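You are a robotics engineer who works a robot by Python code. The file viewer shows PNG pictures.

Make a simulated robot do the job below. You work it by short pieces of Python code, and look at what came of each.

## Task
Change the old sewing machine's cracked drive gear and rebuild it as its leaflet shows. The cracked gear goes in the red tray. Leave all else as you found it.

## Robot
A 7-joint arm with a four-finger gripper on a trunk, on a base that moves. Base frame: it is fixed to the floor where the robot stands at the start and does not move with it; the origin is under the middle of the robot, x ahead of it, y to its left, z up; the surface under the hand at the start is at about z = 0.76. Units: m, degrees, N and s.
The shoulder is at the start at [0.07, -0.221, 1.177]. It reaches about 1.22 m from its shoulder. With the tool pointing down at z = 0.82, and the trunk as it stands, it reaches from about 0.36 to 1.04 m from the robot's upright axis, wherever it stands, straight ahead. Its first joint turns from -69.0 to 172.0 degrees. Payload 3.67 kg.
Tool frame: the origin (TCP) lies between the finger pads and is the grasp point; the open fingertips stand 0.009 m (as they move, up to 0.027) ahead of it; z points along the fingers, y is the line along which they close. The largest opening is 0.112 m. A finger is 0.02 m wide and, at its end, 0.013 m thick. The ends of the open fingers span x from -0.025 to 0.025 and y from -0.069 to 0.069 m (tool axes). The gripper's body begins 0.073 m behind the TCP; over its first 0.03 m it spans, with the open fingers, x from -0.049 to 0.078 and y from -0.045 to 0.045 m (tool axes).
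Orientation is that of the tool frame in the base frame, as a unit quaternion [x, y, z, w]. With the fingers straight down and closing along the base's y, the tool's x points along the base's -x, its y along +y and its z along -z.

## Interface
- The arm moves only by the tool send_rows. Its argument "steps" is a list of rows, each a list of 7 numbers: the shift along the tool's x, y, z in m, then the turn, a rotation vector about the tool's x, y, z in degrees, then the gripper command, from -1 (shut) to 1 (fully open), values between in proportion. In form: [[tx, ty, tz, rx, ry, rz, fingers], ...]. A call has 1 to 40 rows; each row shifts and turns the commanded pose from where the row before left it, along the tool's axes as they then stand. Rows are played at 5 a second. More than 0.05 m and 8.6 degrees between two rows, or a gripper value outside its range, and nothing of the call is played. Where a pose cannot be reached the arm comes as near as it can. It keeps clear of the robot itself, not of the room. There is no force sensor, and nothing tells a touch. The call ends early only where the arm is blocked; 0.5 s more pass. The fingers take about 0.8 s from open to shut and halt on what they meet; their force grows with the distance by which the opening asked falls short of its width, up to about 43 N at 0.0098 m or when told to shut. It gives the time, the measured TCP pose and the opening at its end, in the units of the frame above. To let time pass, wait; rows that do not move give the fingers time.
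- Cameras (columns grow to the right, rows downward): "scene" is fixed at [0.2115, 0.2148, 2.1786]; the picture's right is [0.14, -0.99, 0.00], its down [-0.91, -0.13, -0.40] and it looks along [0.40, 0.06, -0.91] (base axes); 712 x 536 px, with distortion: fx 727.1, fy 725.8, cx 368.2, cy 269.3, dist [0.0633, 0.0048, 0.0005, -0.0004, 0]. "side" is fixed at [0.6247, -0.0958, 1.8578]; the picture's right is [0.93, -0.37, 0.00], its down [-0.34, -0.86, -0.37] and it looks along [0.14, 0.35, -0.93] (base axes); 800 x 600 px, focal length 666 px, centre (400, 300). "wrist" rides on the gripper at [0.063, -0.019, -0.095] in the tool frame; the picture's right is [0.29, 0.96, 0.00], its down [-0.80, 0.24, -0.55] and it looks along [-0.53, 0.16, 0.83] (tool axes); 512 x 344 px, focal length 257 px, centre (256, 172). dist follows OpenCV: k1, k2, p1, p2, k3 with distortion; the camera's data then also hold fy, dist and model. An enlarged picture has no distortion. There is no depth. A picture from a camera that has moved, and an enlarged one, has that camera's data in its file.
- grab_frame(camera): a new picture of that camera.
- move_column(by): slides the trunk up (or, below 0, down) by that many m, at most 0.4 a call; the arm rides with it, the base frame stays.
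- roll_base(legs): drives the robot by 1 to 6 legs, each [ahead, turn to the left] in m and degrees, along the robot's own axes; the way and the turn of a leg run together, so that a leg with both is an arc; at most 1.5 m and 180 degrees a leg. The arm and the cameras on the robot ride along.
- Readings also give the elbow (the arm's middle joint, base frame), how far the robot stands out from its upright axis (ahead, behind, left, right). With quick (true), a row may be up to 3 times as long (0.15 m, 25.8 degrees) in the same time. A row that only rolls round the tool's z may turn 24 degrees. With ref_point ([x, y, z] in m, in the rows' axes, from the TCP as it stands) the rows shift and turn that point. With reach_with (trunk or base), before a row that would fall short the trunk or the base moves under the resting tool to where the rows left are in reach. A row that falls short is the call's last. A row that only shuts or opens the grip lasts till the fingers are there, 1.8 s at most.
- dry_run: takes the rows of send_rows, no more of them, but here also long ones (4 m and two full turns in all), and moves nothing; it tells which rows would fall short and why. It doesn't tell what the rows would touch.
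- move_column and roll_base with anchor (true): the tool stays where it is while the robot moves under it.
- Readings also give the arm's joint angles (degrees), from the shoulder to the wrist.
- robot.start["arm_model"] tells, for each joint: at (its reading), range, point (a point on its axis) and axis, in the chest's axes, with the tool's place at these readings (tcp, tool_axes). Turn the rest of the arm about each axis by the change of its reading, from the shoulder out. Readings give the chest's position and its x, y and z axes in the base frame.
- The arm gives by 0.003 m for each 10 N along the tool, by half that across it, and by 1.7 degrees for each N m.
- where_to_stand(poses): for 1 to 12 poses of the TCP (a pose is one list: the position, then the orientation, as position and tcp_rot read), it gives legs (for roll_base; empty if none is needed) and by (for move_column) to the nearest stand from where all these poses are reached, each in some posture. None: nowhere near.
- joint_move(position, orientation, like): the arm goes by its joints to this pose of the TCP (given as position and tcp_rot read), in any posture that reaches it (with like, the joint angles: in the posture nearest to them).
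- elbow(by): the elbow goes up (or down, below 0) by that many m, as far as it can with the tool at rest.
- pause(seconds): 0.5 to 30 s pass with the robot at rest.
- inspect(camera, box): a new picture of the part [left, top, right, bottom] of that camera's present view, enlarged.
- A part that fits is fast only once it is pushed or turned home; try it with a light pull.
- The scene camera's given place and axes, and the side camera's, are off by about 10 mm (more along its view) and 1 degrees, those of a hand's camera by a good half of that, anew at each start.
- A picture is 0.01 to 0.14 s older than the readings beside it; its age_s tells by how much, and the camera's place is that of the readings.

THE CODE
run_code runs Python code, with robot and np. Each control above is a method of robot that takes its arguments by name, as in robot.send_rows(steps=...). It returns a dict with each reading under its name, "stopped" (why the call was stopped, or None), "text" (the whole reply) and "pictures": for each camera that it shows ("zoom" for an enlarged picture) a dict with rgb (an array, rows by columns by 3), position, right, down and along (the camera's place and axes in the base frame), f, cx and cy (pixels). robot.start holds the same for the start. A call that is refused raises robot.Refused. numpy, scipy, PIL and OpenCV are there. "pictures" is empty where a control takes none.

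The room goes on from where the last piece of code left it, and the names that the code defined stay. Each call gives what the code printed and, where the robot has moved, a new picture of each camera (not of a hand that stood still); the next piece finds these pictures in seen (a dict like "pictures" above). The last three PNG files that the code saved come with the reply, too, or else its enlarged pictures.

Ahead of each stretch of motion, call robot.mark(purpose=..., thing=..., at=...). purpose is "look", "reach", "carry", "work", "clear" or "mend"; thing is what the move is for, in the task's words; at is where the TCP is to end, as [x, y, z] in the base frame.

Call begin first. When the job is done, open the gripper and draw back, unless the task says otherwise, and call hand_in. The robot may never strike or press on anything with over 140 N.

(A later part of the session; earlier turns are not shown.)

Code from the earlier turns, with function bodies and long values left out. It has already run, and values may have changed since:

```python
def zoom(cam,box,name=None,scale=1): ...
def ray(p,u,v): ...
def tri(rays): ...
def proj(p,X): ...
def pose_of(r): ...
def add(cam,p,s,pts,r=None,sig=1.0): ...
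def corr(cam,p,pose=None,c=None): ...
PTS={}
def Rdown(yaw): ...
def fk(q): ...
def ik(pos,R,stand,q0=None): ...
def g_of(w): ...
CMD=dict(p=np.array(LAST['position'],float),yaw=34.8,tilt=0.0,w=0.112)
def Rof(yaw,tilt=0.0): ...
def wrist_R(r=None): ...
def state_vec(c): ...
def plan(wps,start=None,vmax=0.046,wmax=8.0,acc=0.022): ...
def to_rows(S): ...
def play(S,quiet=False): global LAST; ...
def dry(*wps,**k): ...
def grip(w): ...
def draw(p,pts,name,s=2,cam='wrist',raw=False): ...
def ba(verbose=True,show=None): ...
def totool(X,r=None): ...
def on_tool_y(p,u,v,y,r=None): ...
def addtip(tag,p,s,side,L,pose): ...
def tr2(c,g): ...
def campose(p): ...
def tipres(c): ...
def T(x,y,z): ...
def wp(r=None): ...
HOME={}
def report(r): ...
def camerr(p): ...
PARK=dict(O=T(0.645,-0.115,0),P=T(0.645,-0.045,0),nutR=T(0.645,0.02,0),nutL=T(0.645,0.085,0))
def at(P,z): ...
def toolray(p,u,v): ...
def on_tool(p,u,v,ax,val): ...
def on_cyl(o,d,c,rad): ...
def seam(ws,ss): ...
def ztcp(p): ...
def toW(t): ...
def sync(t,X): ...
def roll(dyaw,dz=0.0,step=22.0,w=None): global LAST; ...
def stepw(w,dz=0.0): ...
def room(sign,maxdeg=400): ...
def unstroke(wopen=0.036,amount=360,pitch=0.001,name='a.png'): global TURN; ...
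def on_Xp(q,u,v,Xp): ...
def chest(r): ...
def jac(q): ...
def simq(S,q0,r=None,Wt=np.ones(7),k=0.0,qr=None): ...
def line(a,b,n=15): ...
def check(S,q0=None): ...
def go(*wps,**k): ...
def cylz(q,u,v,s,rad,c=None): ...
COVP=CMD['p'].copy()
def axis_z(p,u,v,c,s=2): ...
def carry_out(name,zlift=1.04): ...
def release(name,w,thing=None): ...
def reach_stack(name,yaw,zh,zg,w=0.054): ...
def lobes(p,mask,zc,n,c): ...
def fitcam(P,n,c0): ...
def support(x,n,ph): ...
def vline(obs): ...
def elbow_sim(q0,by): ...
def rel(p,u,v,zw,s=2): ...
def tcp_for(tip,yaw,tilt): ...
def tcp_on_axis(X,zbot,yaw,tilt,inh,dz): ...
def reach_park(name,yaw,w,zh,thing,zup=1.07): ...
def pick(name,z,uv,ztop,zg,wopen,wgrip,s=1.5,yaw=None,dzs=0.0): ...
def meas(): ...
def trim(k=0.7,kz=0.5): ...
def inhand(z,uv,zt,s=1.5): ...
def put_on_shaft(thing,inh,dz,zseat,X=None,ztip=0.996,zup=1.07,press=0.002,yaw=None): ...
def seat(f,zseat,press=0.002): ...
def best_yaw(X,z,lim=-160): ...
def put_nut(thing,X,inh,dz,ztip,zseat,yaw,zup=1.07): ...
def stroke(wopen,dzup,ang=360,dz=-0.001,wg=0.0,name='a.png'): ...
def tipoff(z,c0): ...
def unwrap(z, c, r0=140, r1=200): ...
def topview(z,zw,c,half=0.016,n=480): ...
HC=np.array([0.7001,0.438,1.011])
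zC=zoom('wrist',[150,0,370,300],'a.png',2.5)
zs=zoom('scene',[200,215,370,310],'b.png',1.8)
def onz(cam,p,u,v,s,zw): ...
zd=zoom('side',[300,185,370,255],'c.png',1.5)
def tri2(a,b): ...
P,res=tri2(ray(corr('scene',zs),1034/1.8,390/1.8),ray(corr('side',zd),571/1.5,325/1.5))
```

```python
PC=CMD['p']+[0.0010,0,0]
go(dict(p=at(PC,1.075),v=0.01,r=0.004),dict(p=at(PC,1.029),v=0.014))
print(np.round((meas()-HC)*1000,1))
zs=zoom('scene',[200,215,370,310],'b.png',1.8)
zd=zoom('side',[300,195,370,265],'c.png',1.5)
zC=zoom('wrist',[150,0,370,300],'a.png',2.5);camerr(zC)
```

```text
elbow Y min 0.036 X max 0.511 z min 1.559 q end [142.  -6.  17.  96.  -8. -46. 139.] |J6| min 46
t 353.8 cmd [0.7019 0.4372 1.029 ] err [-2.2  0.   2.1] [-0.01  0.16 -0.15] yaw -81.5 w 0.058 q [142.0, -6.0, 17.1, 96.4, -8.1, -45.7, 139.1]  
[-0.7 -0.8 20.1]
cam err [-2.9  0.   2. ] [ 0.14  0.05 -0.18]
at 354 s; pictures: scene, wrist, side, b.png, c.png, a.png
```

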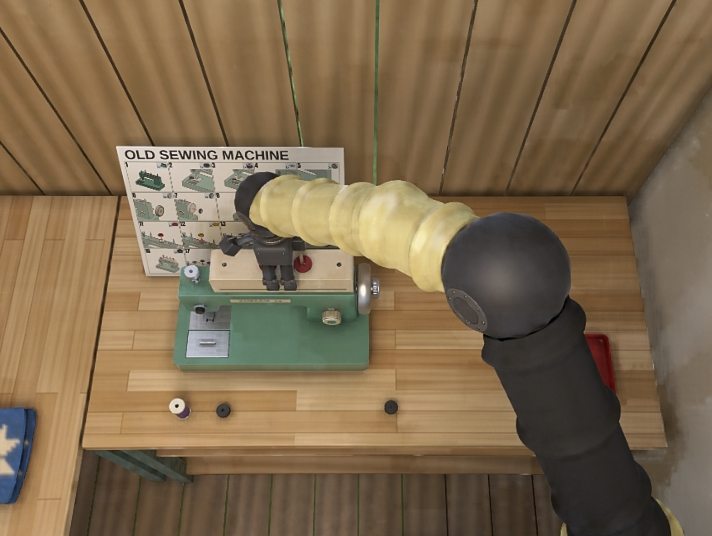

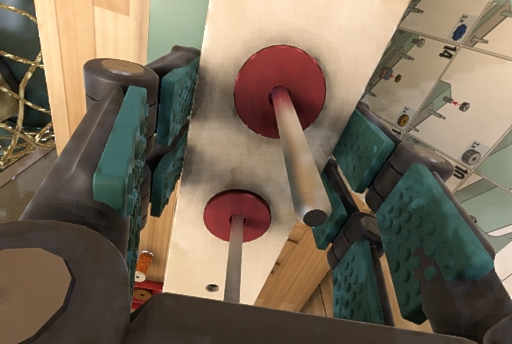

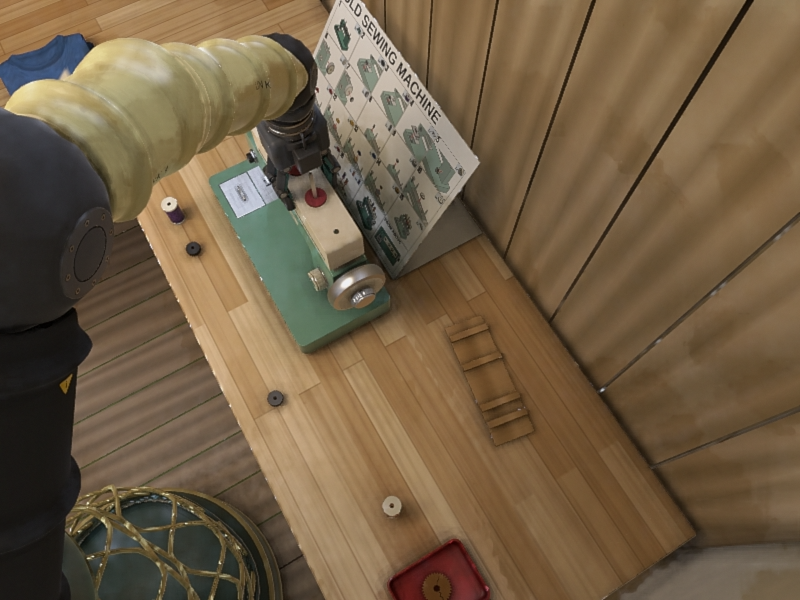

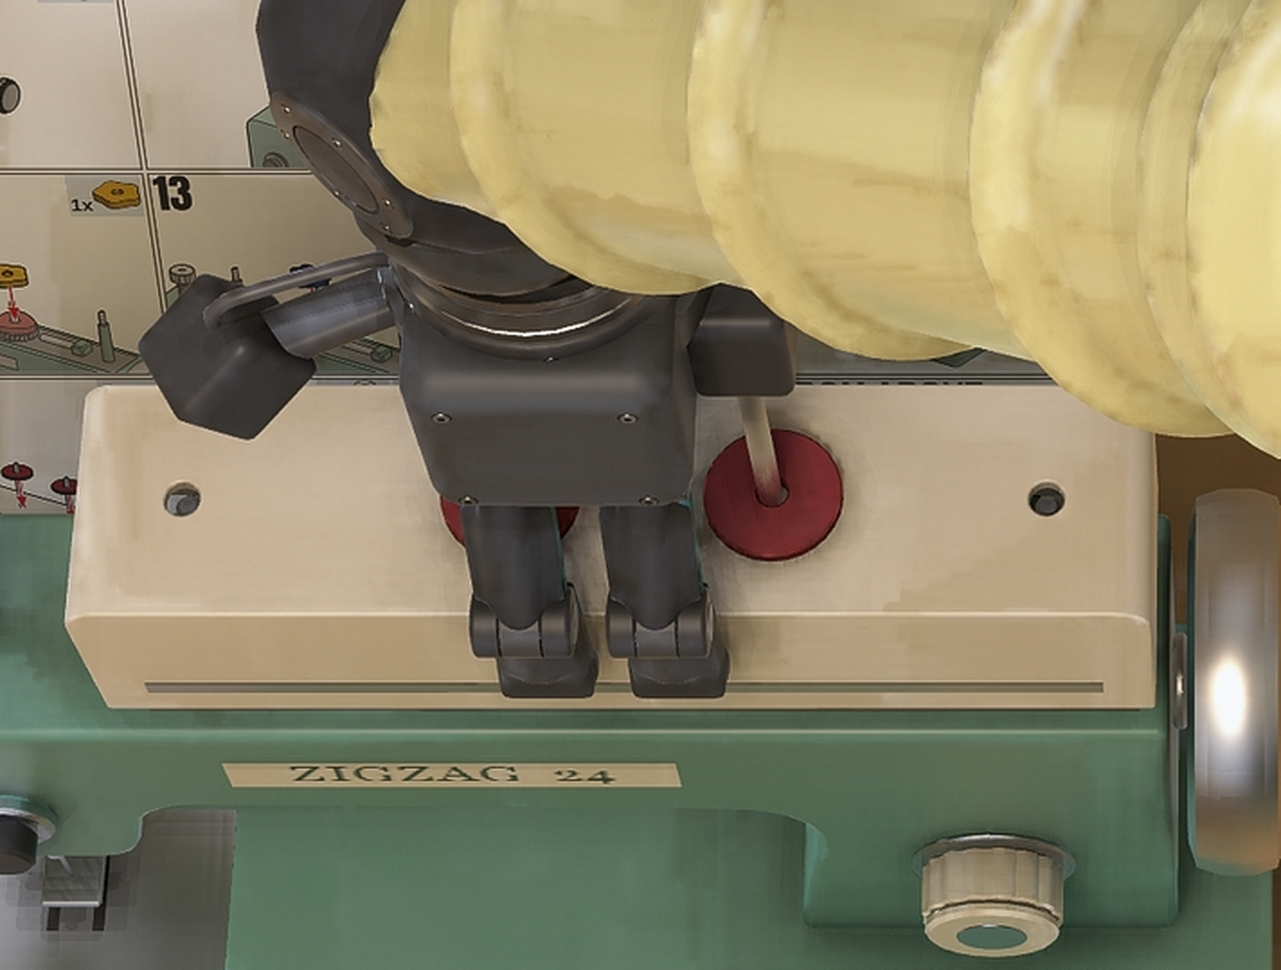

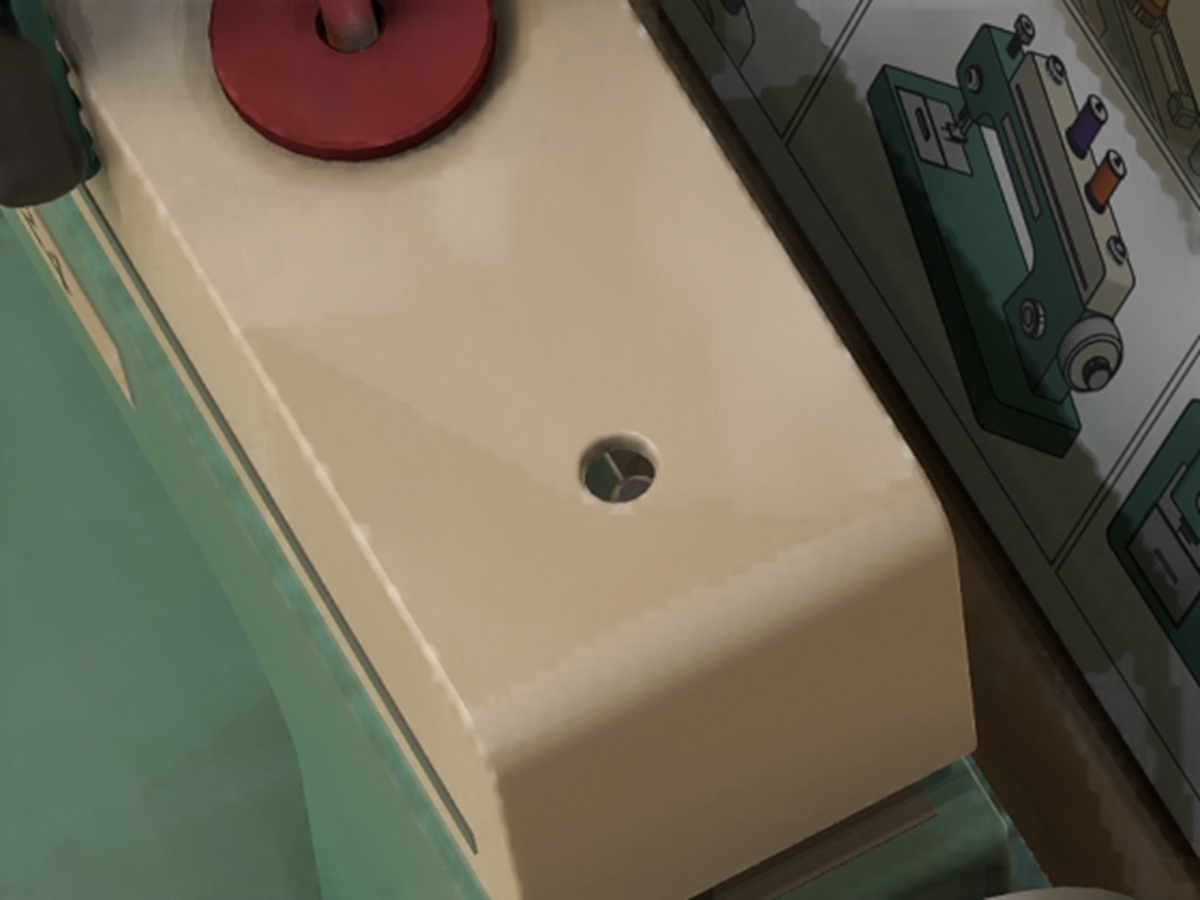

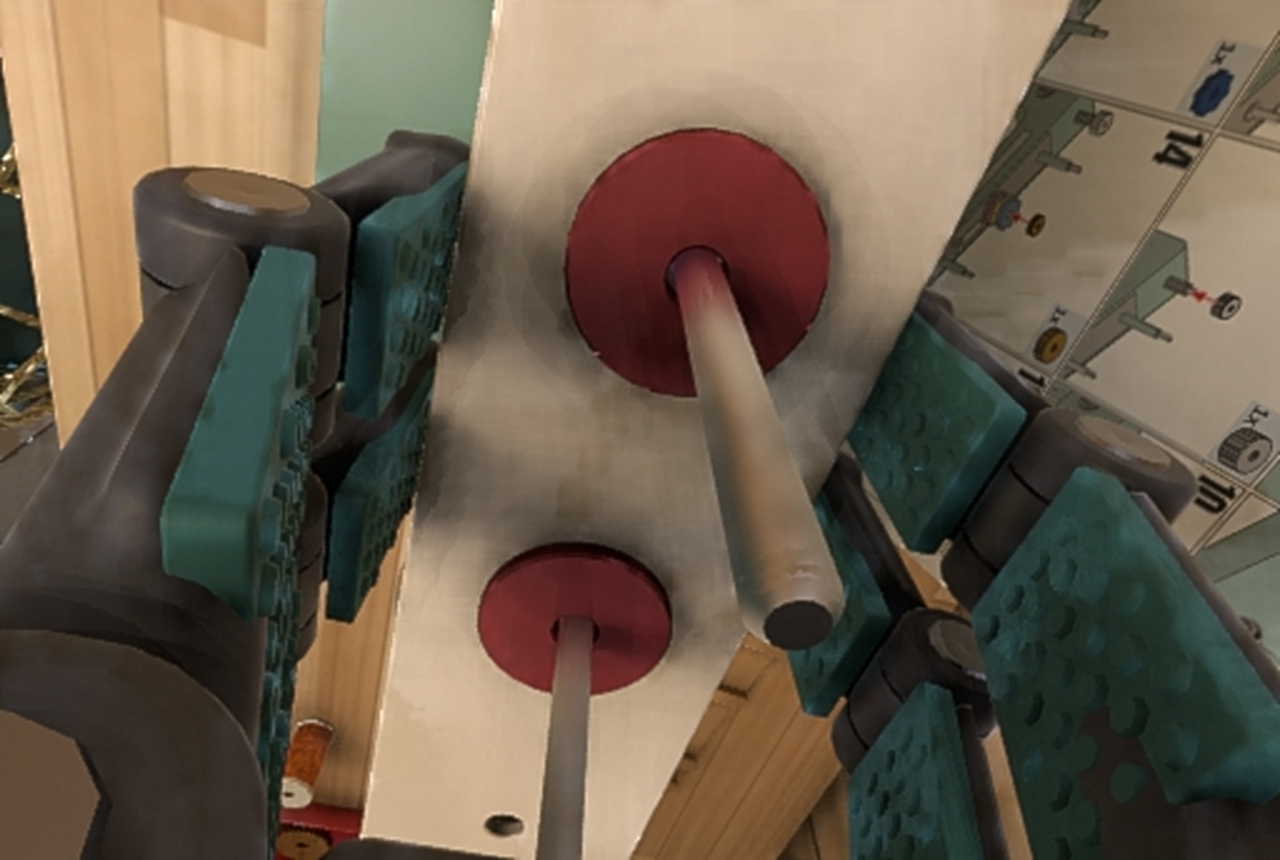

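```python
P,res=tri2(ray(corr('scene',zs),1046.5/1.8,498/1.8),ray(corr('side',zd),618/1.5,468/1.5));print(P,res,np.round((P-PTS['studR'])*1000,1))
PL=onz('scene',zs,182,499,1.8,P[2]);print(np.round((PL-PTS['studL'])*1000,1))
print(np.round((onz('side',zd,632,494,1.5,1.0195)-PTS['studR'])*1000,1))
```

```text
[0.713  0.3402 1.0268] [np.float64(0.07105558211515534), np.float64(0.07105558211482)] [-1.4 -0.3  7.3]
[-1.3 -0.2  7.2]
[-0.3 -0.1  0.1]
at 354 s; pictures: none, as the robot has not moved
```

```python
PC=CMD['p']+[0.0009,0.0001,0]
go(dict(p=at(PC,1.026),v=0.003),dict(p=at(PC,1.0098),v=0.004))
print(np.round((meas()-HC)*1000,1))
zs=zoom('scene',[200,235,370,310],'b.png',1.8)
zC=zoom('wrist',[150,0,370,300],'a.png',2.5);camerr(zC)
```

```text
elbow Y min 0.053 X max 0.519 z min 1.550 q end [140.  -6.  17.  96.  -8. -44. 139.] |J6| min 44
t 355.3 cmd [0.7028 0.4373 1.0098] err [-3.7  0.   2.3] [ 0.07  0.09 -0.15] yaw -81.5 w 0.058 q [140.6, -6.4, 16.6, 96.6, -8.0, -44.0, 138.9]  
[-0.5  0.3  0.3]
cam err [-2.7  2.1  0.8] [ 0.26  0.07 -0.11]
at 355 s; pictures: scene, wrist, side, b.png, a.png
```

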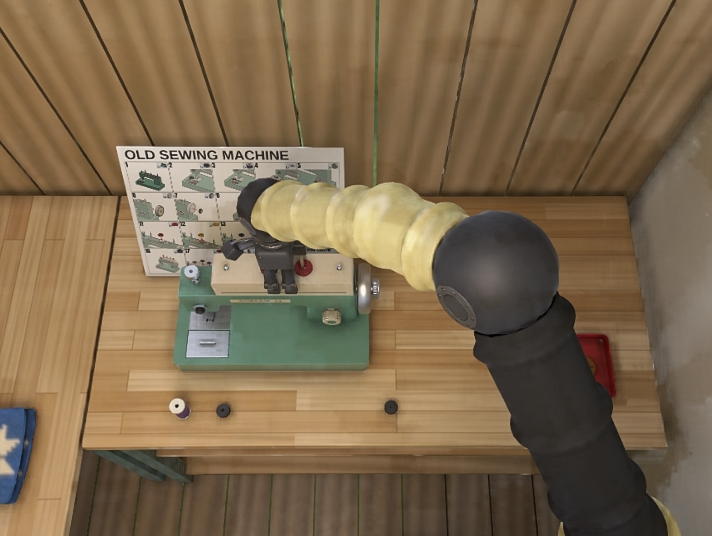

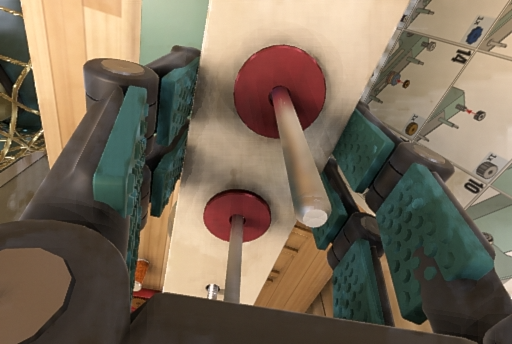

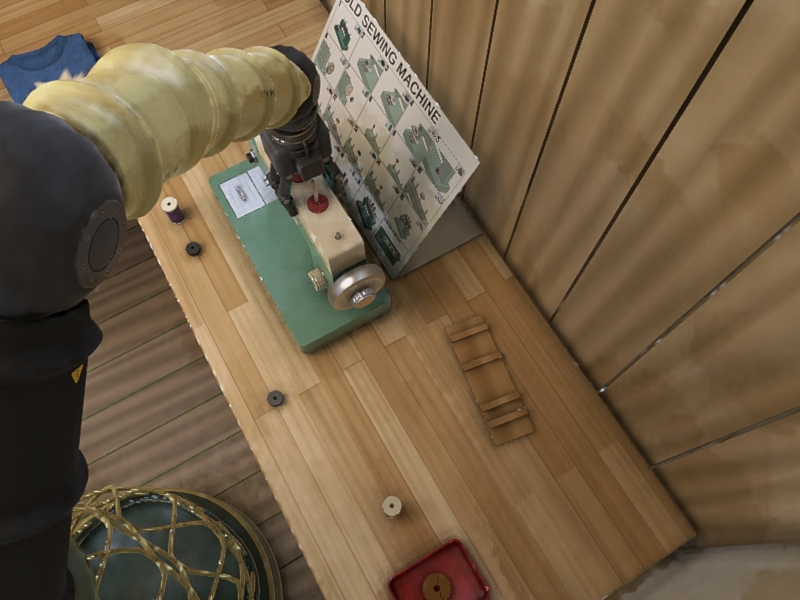

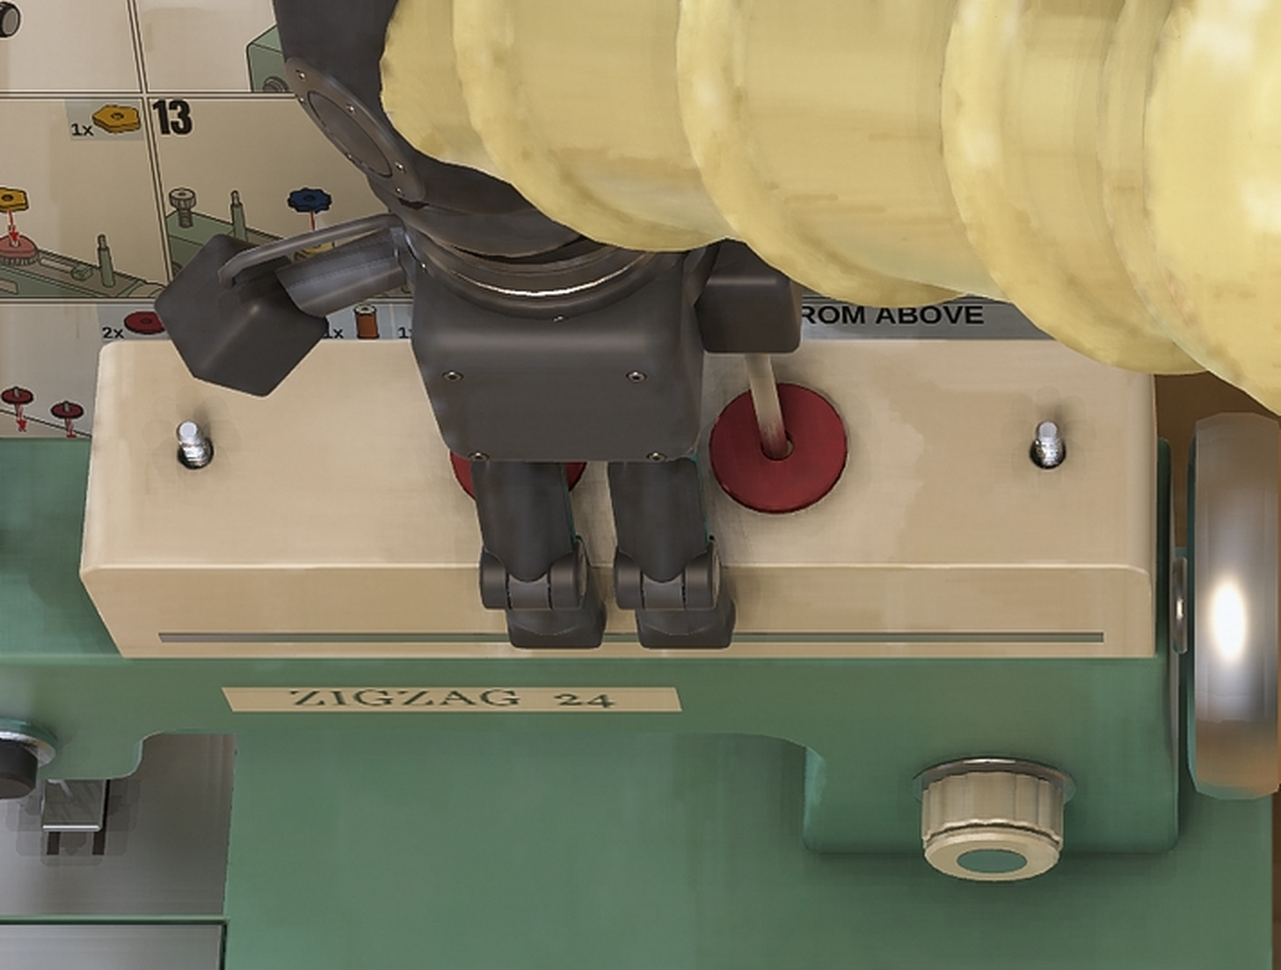

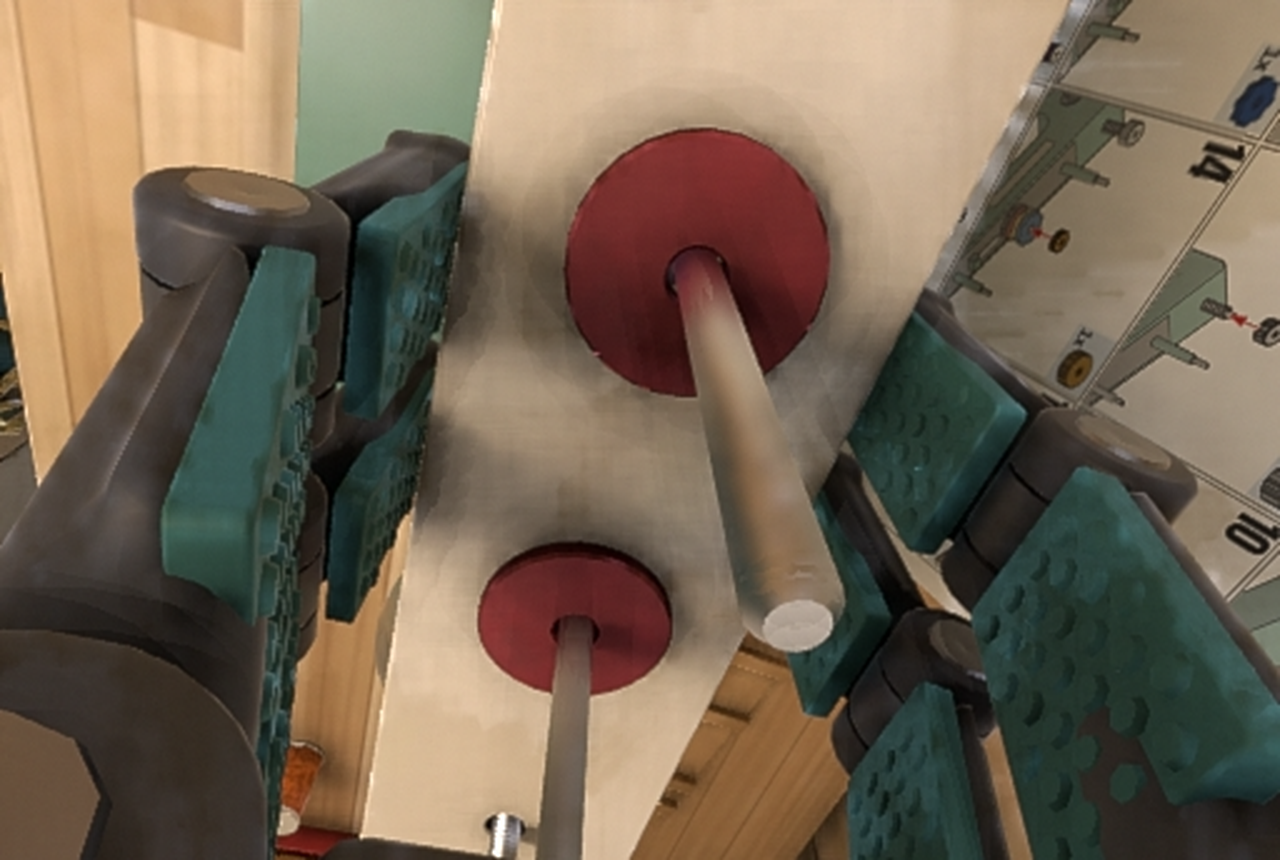

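```python
go(dict(dp=[0,0,-0.0015],v=0.003))
CMD['p']+=np.array([-0.0024,0.0006,0.0008])
robot.mark(purpose='clear',thing='cover',at=list(at(CMD['p'],1.125)))
stepw(0.076,0.001)
P=PARK['nutL'];print(P)
robot.mark(purpose='reach',thing='left black nut',at=list(at(P,0.789)))
W=[dict(z=1.125,r=0.02),dict(p=at(P,1.08),yaw=40,w=0.05,r=0.09),dict(p=at(P,0.83),yaw=98.5,w=0.042,r=0.0)]
S=plan(W);o=check(S);print(len(S))
S2=plan([dict(z=0.79),dict(z=1.11,yaw=170,r=0.09),dict(p=at(HOME['nutL'],1.10),yaw=262,r=0.02),dict(z=1.04)],start=dict(p=S[-1,:3],yaw=98.5,tilt=0,w=0.04));o2=check(S2,o[-1,:7])
print(np.round(S[:8],3))
```

```text
elbow Y min 0.061 X max 0.518 z min 1.549 q end [140.  -6.  16.  96.  -8. -44. 139.] |J6| min 44
t 355.9 cmd [0.7028 0.4373 1.0083] err [-3.6  0.   3.4] [ 0.22  0.26 -0.06] yaw -81.5 w 0.058 q [140.5, -6.4, 16.6, 96.5, -7.9, -44.0, 138.8]  
t 356.7 cmd [0.7004 0.4379 1.0101] err [0.8 0.8 0.9] [-0.17  0.15  0.01] yaw -81.5 w 0.0756 q [140.4, -6.7, 16.5, 96.3, -8.0, -44.4, 138.9]  
[0.4859 0.5377 0.    ]
elbow Y min 0.014 X max 0.633 z min 1.377 q end [115.  -3.  48.  98. -63. -47.  19.] |J6| min 44
28
elbow Y min -0.050 X max 0.719 z min 1.315 q end [ 107.   17.   77.   83.  -73.  -84. -164.] |J6| min 45
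[[  0.7     0.438   1.01  -81.5     0.      0.076]
 [  0.7     0.438   1.026 -81.5     0.      0.076]
 [  0.7     0.438   1.064 -81.5     0.      0.076]
 [  0.7     0.438   1.109 -81.467   0.      0.076]
 [  0.688   0.443   1.123 -74.752   0.      0.075]
 [  0.675   0.45    1.12  -66.93    0.      0.073]
 [  0.661   0.456   1.117 -59.109   0.      0.071]
 [  0.647   0.463   1.114 -51.287   0.      0.07 ]]
at 357 s; pictures: scene, wrist, side
```

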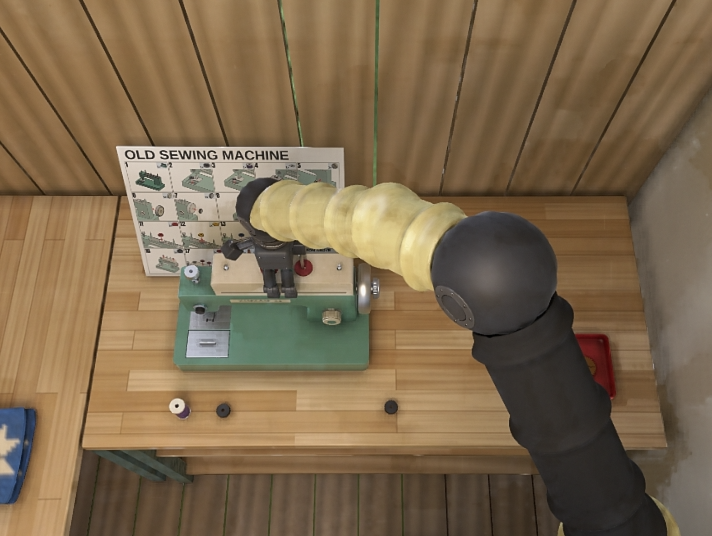

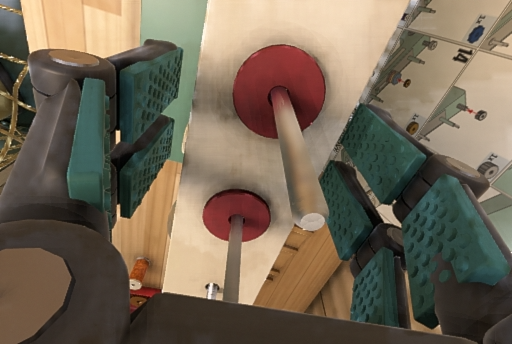

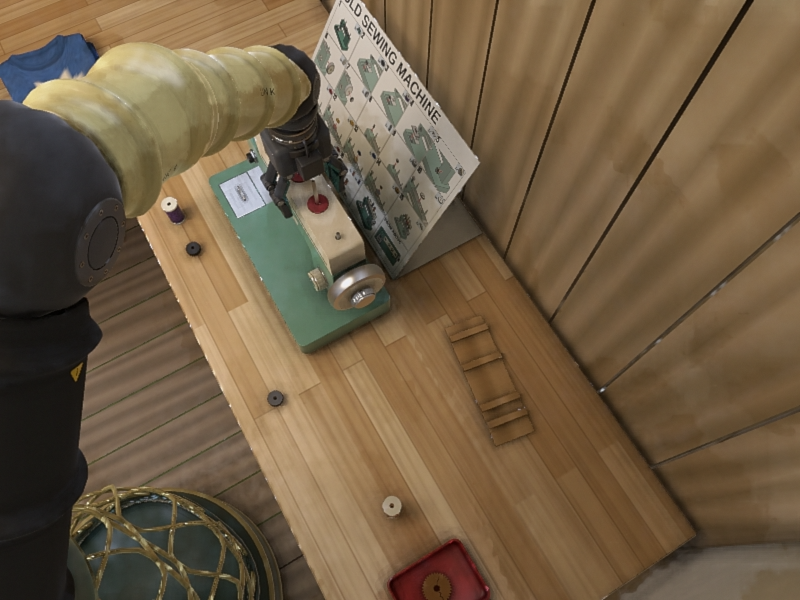

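```python
W[-1]['p']=at(P,0.815)
go(*W,wmax=8.4)
z=zoom('wrist',[200,60,320,160],'a.png',1.5);camerr(z)
zs=zoom('scene',[200,235,370,310],'b.png',1.8)
```

```text
elbow Y min 0.014 X max 0.635 z min 1.359 q end [113.  -4.  47.  97. -64. -46.  17.] |J6| min 44
t 362.4 cmd [0.4859 0.5377 0.815 ] err [-0.9  0.4  0.1] [ 0.17 -0.15 -0.22] yaw 98.5 w 0.0422 q [113.6, -3.8, 46.6, 97.6, -64.5, -45.8, 17.7]  
cam err [ 0.5  0.  -1.3] [ 0.14  0.02 -0.27]
at 362 s; pictures: scene, wrist, side, a.png, b.png
```

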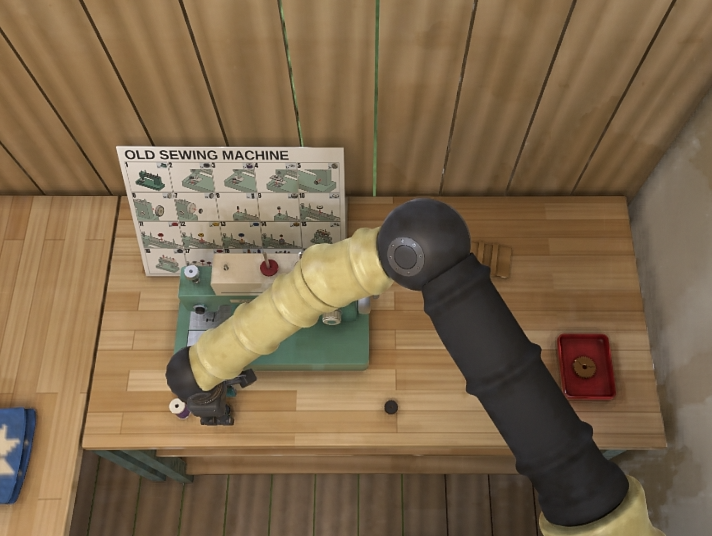

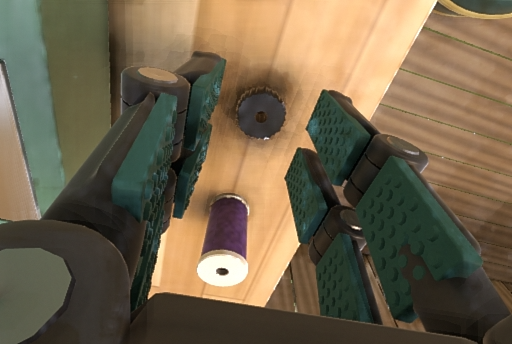

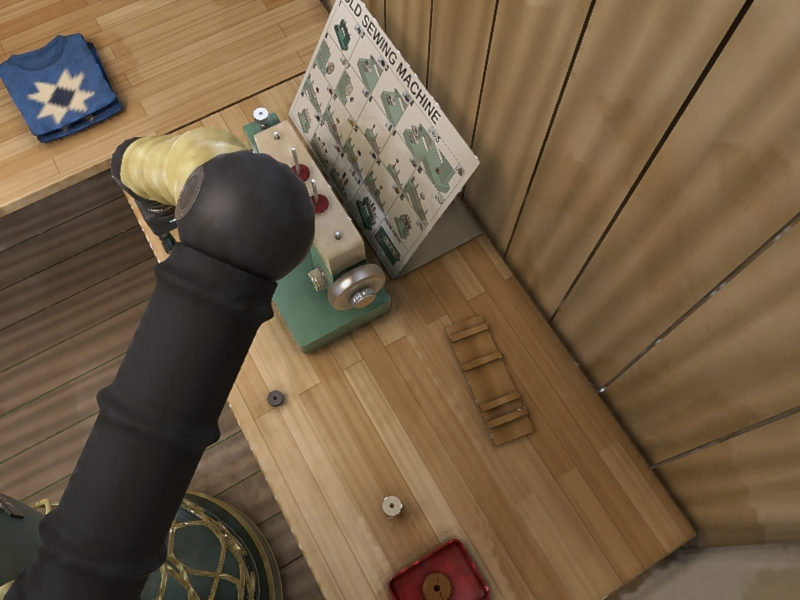

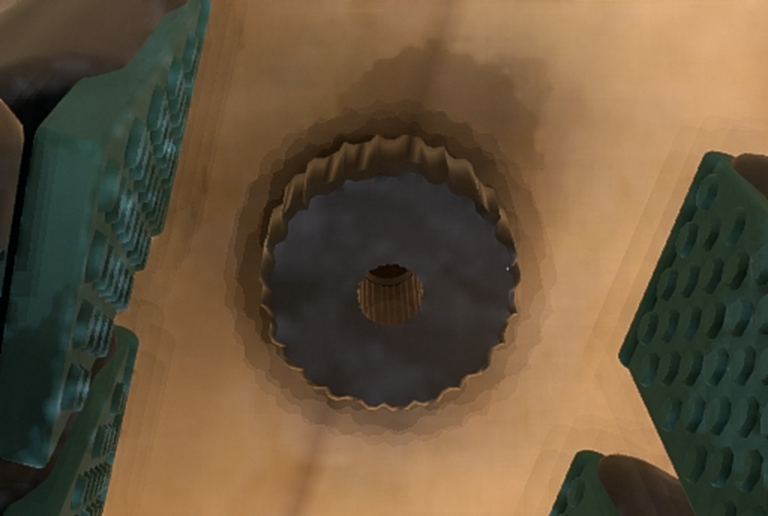

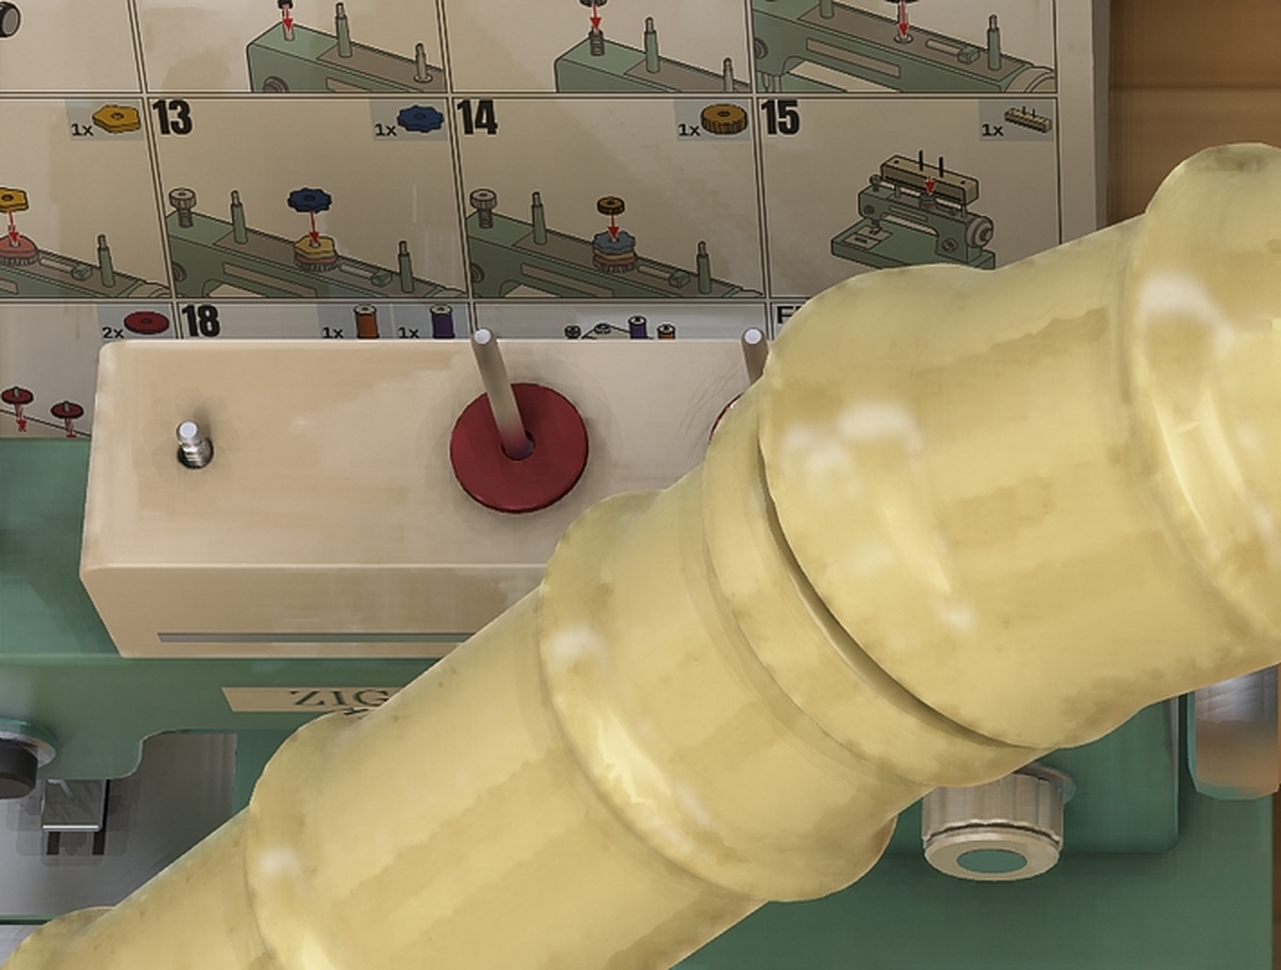

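```python
zb=pick('nutL',z,(390,294),0.772,0.7892,0.038,0.0)
print(np.round((meas()-CMD['p'])*1000,1))
```

```text
part [-0.0008  0.0016  0.0424] [0.4842 0.5383 0.7726]
elbow Y min 0.110 X max 0.635 z min 1.342 q end [112.  -5.  45.  97. -66. -45.  18.] |J6| min 45
t 363.2 cmd [0.4842 0.5383 0.7892] err [ 1.  -0.1 -0.8] [ 0.17 -0.15 -0.22] yaw 98.5 w 0.0374 q [112.0, -5.1, 44.9, 96.6, -65.3, -44.0, 18.3]  
t 363.7 cmd [0.4842 0.5383 0.7892] err [1.3 0.8 0.7] [ 0.17 -0.15 -0.22] yaw 98.5 w 0.0229 q [112.0, -5.0, 45.0, 96.7, -65.2, -44.0, 18.3]  
cam err [ 0.6 -0.3 -0.9] [ 0.1   0.13 -0.32]
[ 1.   0.3 -0.1]
at 364 s; pictures: scene, wrist, side, a.png
```

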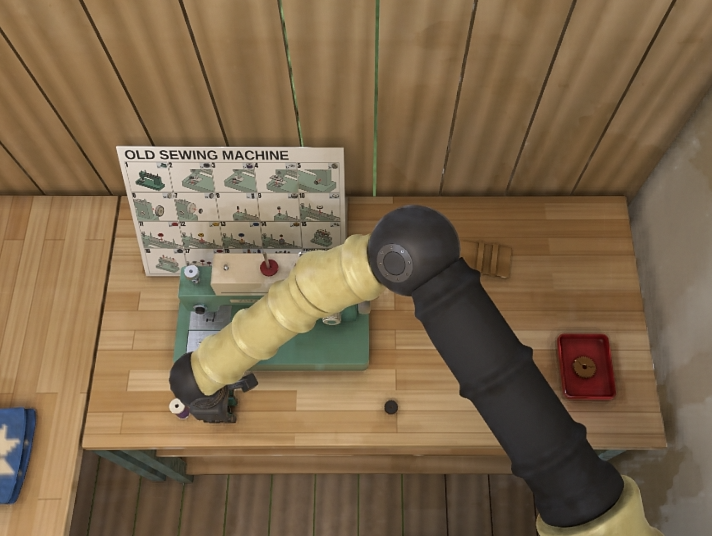

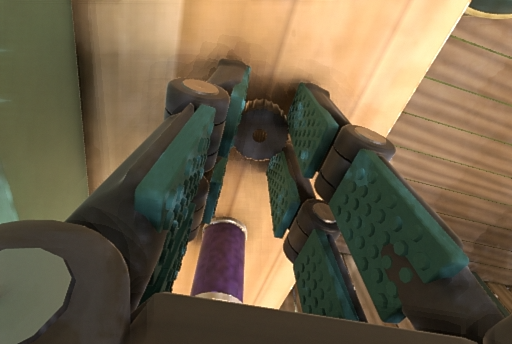

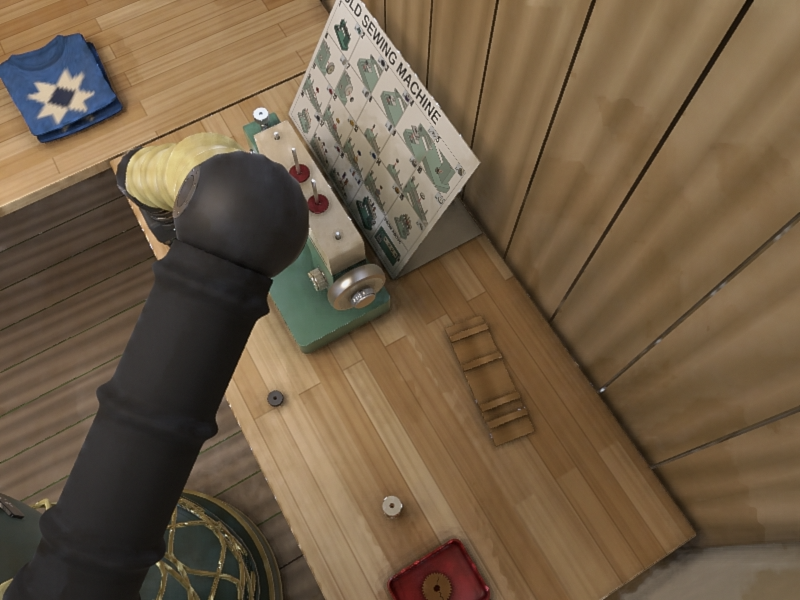

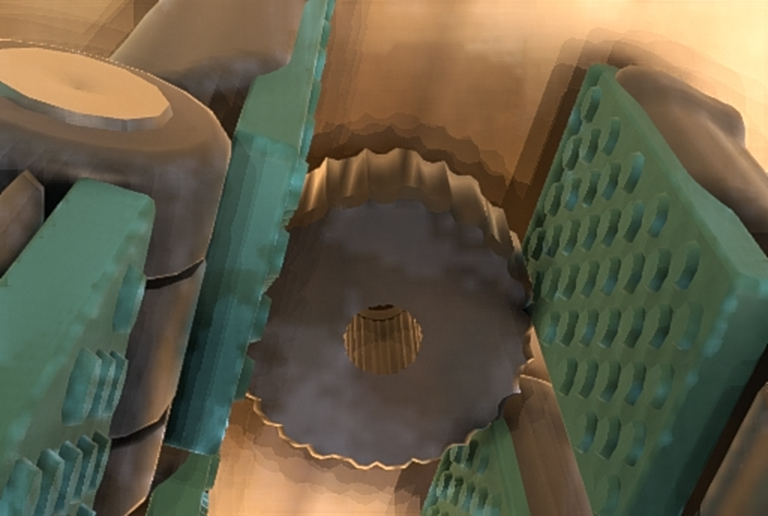

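```python
inh=inhand(zb,(383,340),0.0171)
y=best_yaw(PTS['studL'],1.04)
XL=PTS['studL'].copy()
dzN=0.0291
f=lambda zb_:tcp_on_axis(XL,zb_,y,0,inh,dzN)
robot.mark(purpose='carry',thing='left black nut',at=list(f(1.013)))
zup=1.085
go(dict(dp=[0,0,0.03],v=0.025,r=0.01),dict(p=at(CMD['p']*0.85+f(0)*0.15,zup),yaw=(y+CMD['yaw'])/2,r=0.09),dict(p=at(f(0),zup),yaw=y,r=0.02),dict(p=f(1.0195+0.018)),dict(p=f(1.0195+0.005),v=0.012),wmax=8.4)
print(np.round((meas()-CMD['p'])*1000,1))
z=zoom('wrist',[200,70,320,170],'a.png',2);camerr(z)
zs=zoom('scene',[195,225,265,290],'b.png',1.5)
zd=zoom('side',[240,95,310,165],'c.png',1.5)
```

```text
in hand [-0.0001  0.0004  0.0171]
256 [ 108.05   16.95   75.14   83.32  -71.63  -83.04 -158.02    0.72   -0.05    1.32] -0.049275096189775824
elbow Y min -0.050 X max 0.715 z min 1.327 q end [ 108.   17.   76.   83.  -71.  -84. -158.] |J6| min 44
t 368.6 cmd [0.6852 0.5355 1.0536] err [ 1.  -1.9  0.8] [ 0.21 -0.27 -0.22] yaw 256.0 w 0.0229 q [108.4, 17.0, 74.3, 83.8, -71.7, -82.2, -158.0]  
[ 0.7 -1.1  0.3]
cam err [ 0.4 -0.2 -0.3] [ 0.07 -0.27 -0.17]
at 369 s; pictures: scene, wrist, side, a.png, b.png, c.png
```

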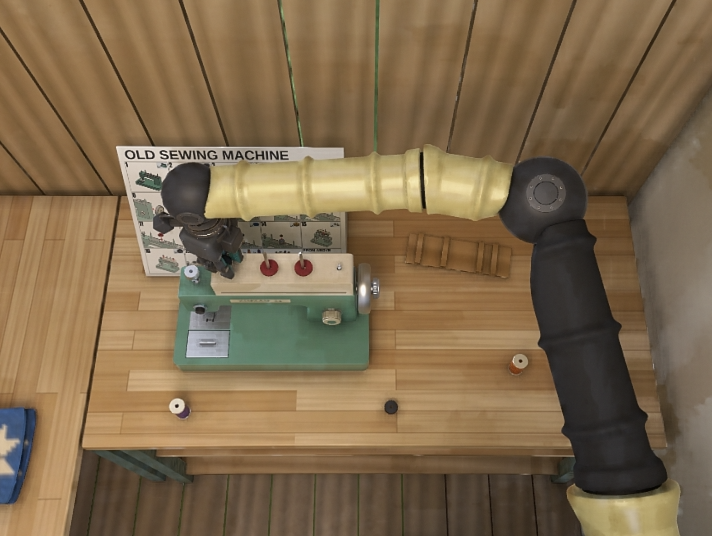

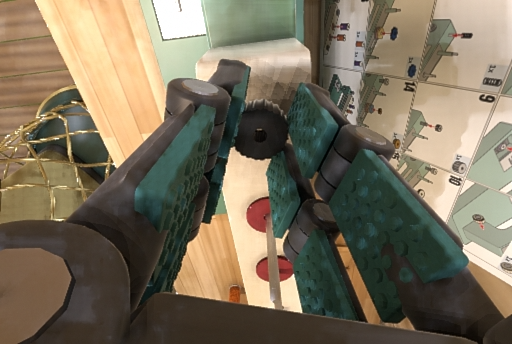

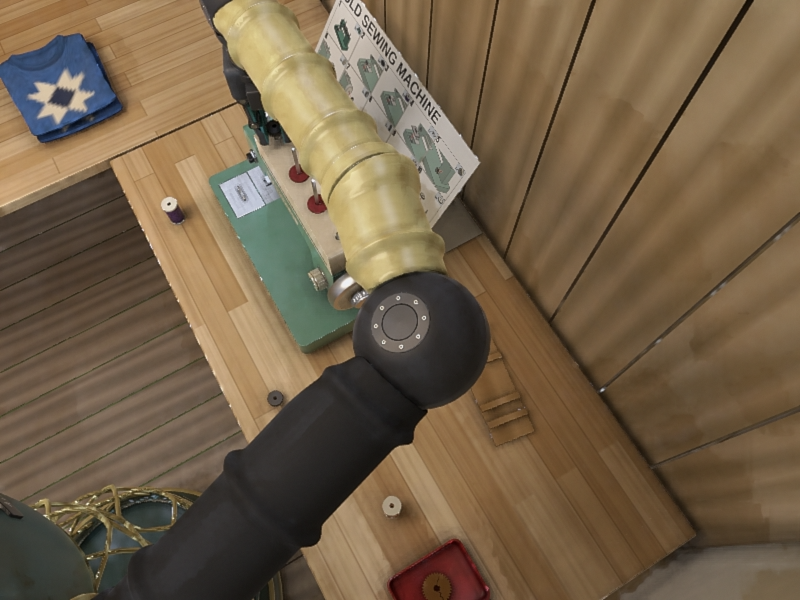

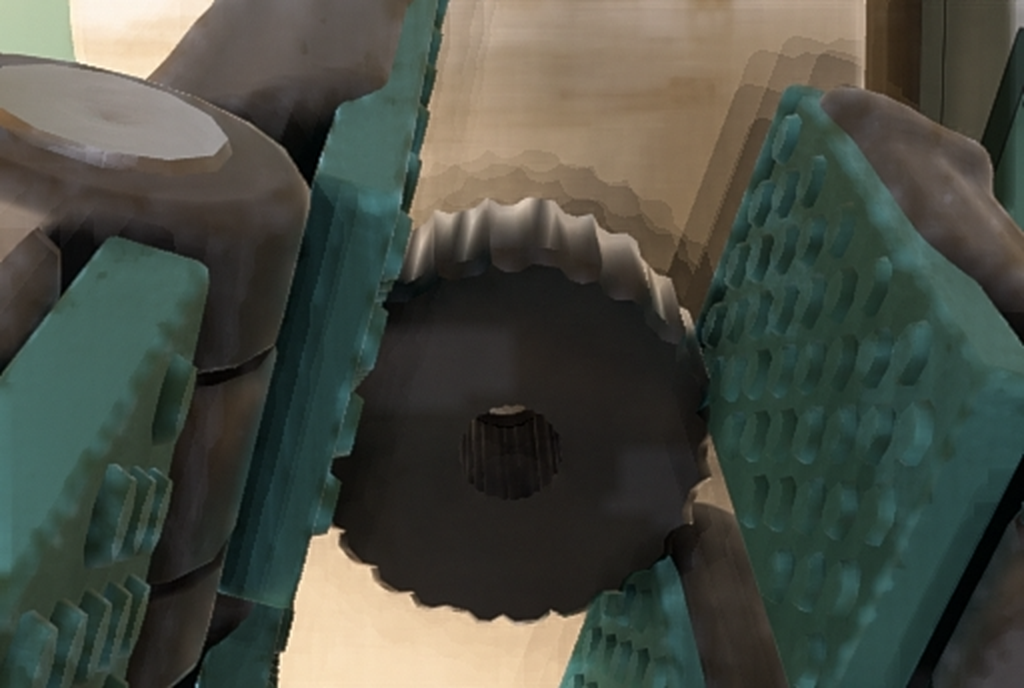

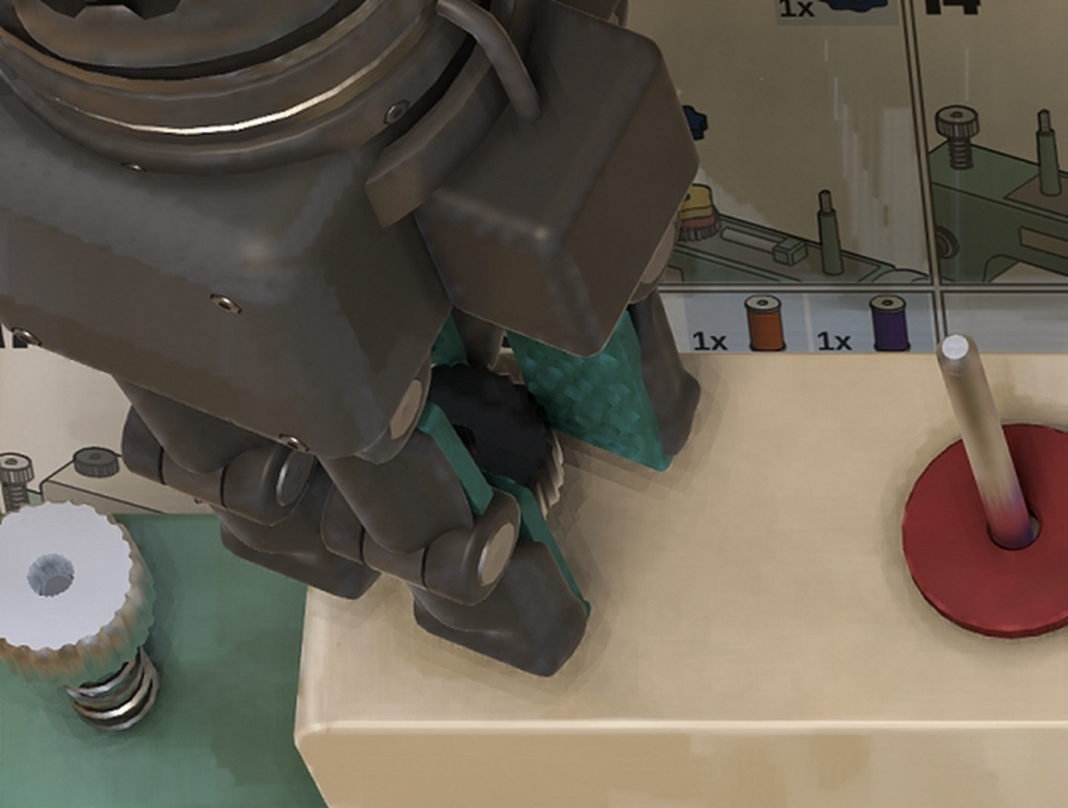

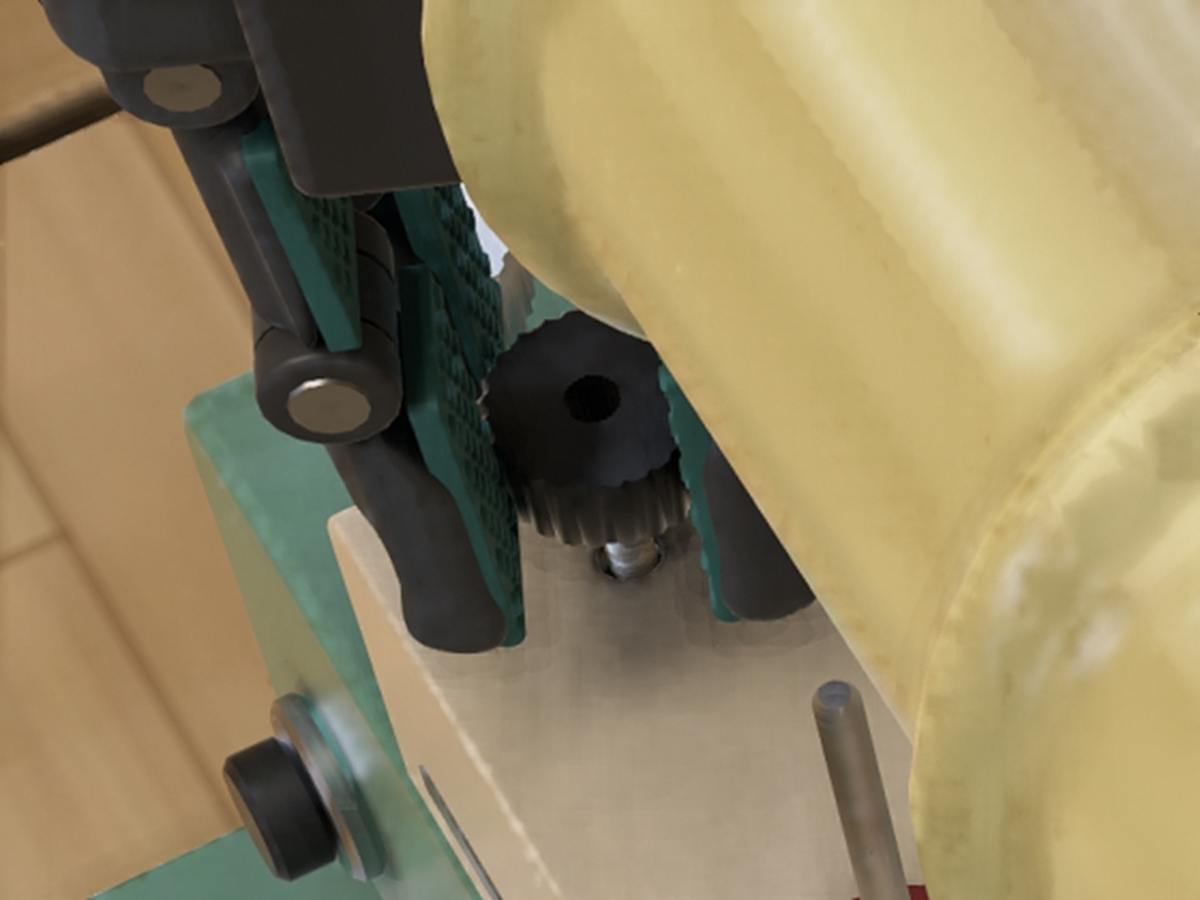

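```python
P=onz('side',zd,592,398,1.5,1.0368);print(np.round((P-PTS['studL'])*1000,1))
P=onz('side',zd,628,560,1.5,1.009);print(np.round((P-PTS['studL'])*1000,1))
P=onz('side',zd,835,695,1.5,1.071);print(np.round((P-PTS['pinP'])*1000,1))
zp=zoom('wrist',[235,190,325,320],'a.png',2)
```

```text
[ 0.5  0.1 17.2]
[ -0.7  -2.2 -10.6]
[-0.5  0.4 -0. ]
at 369 s; pictures: a.png
```

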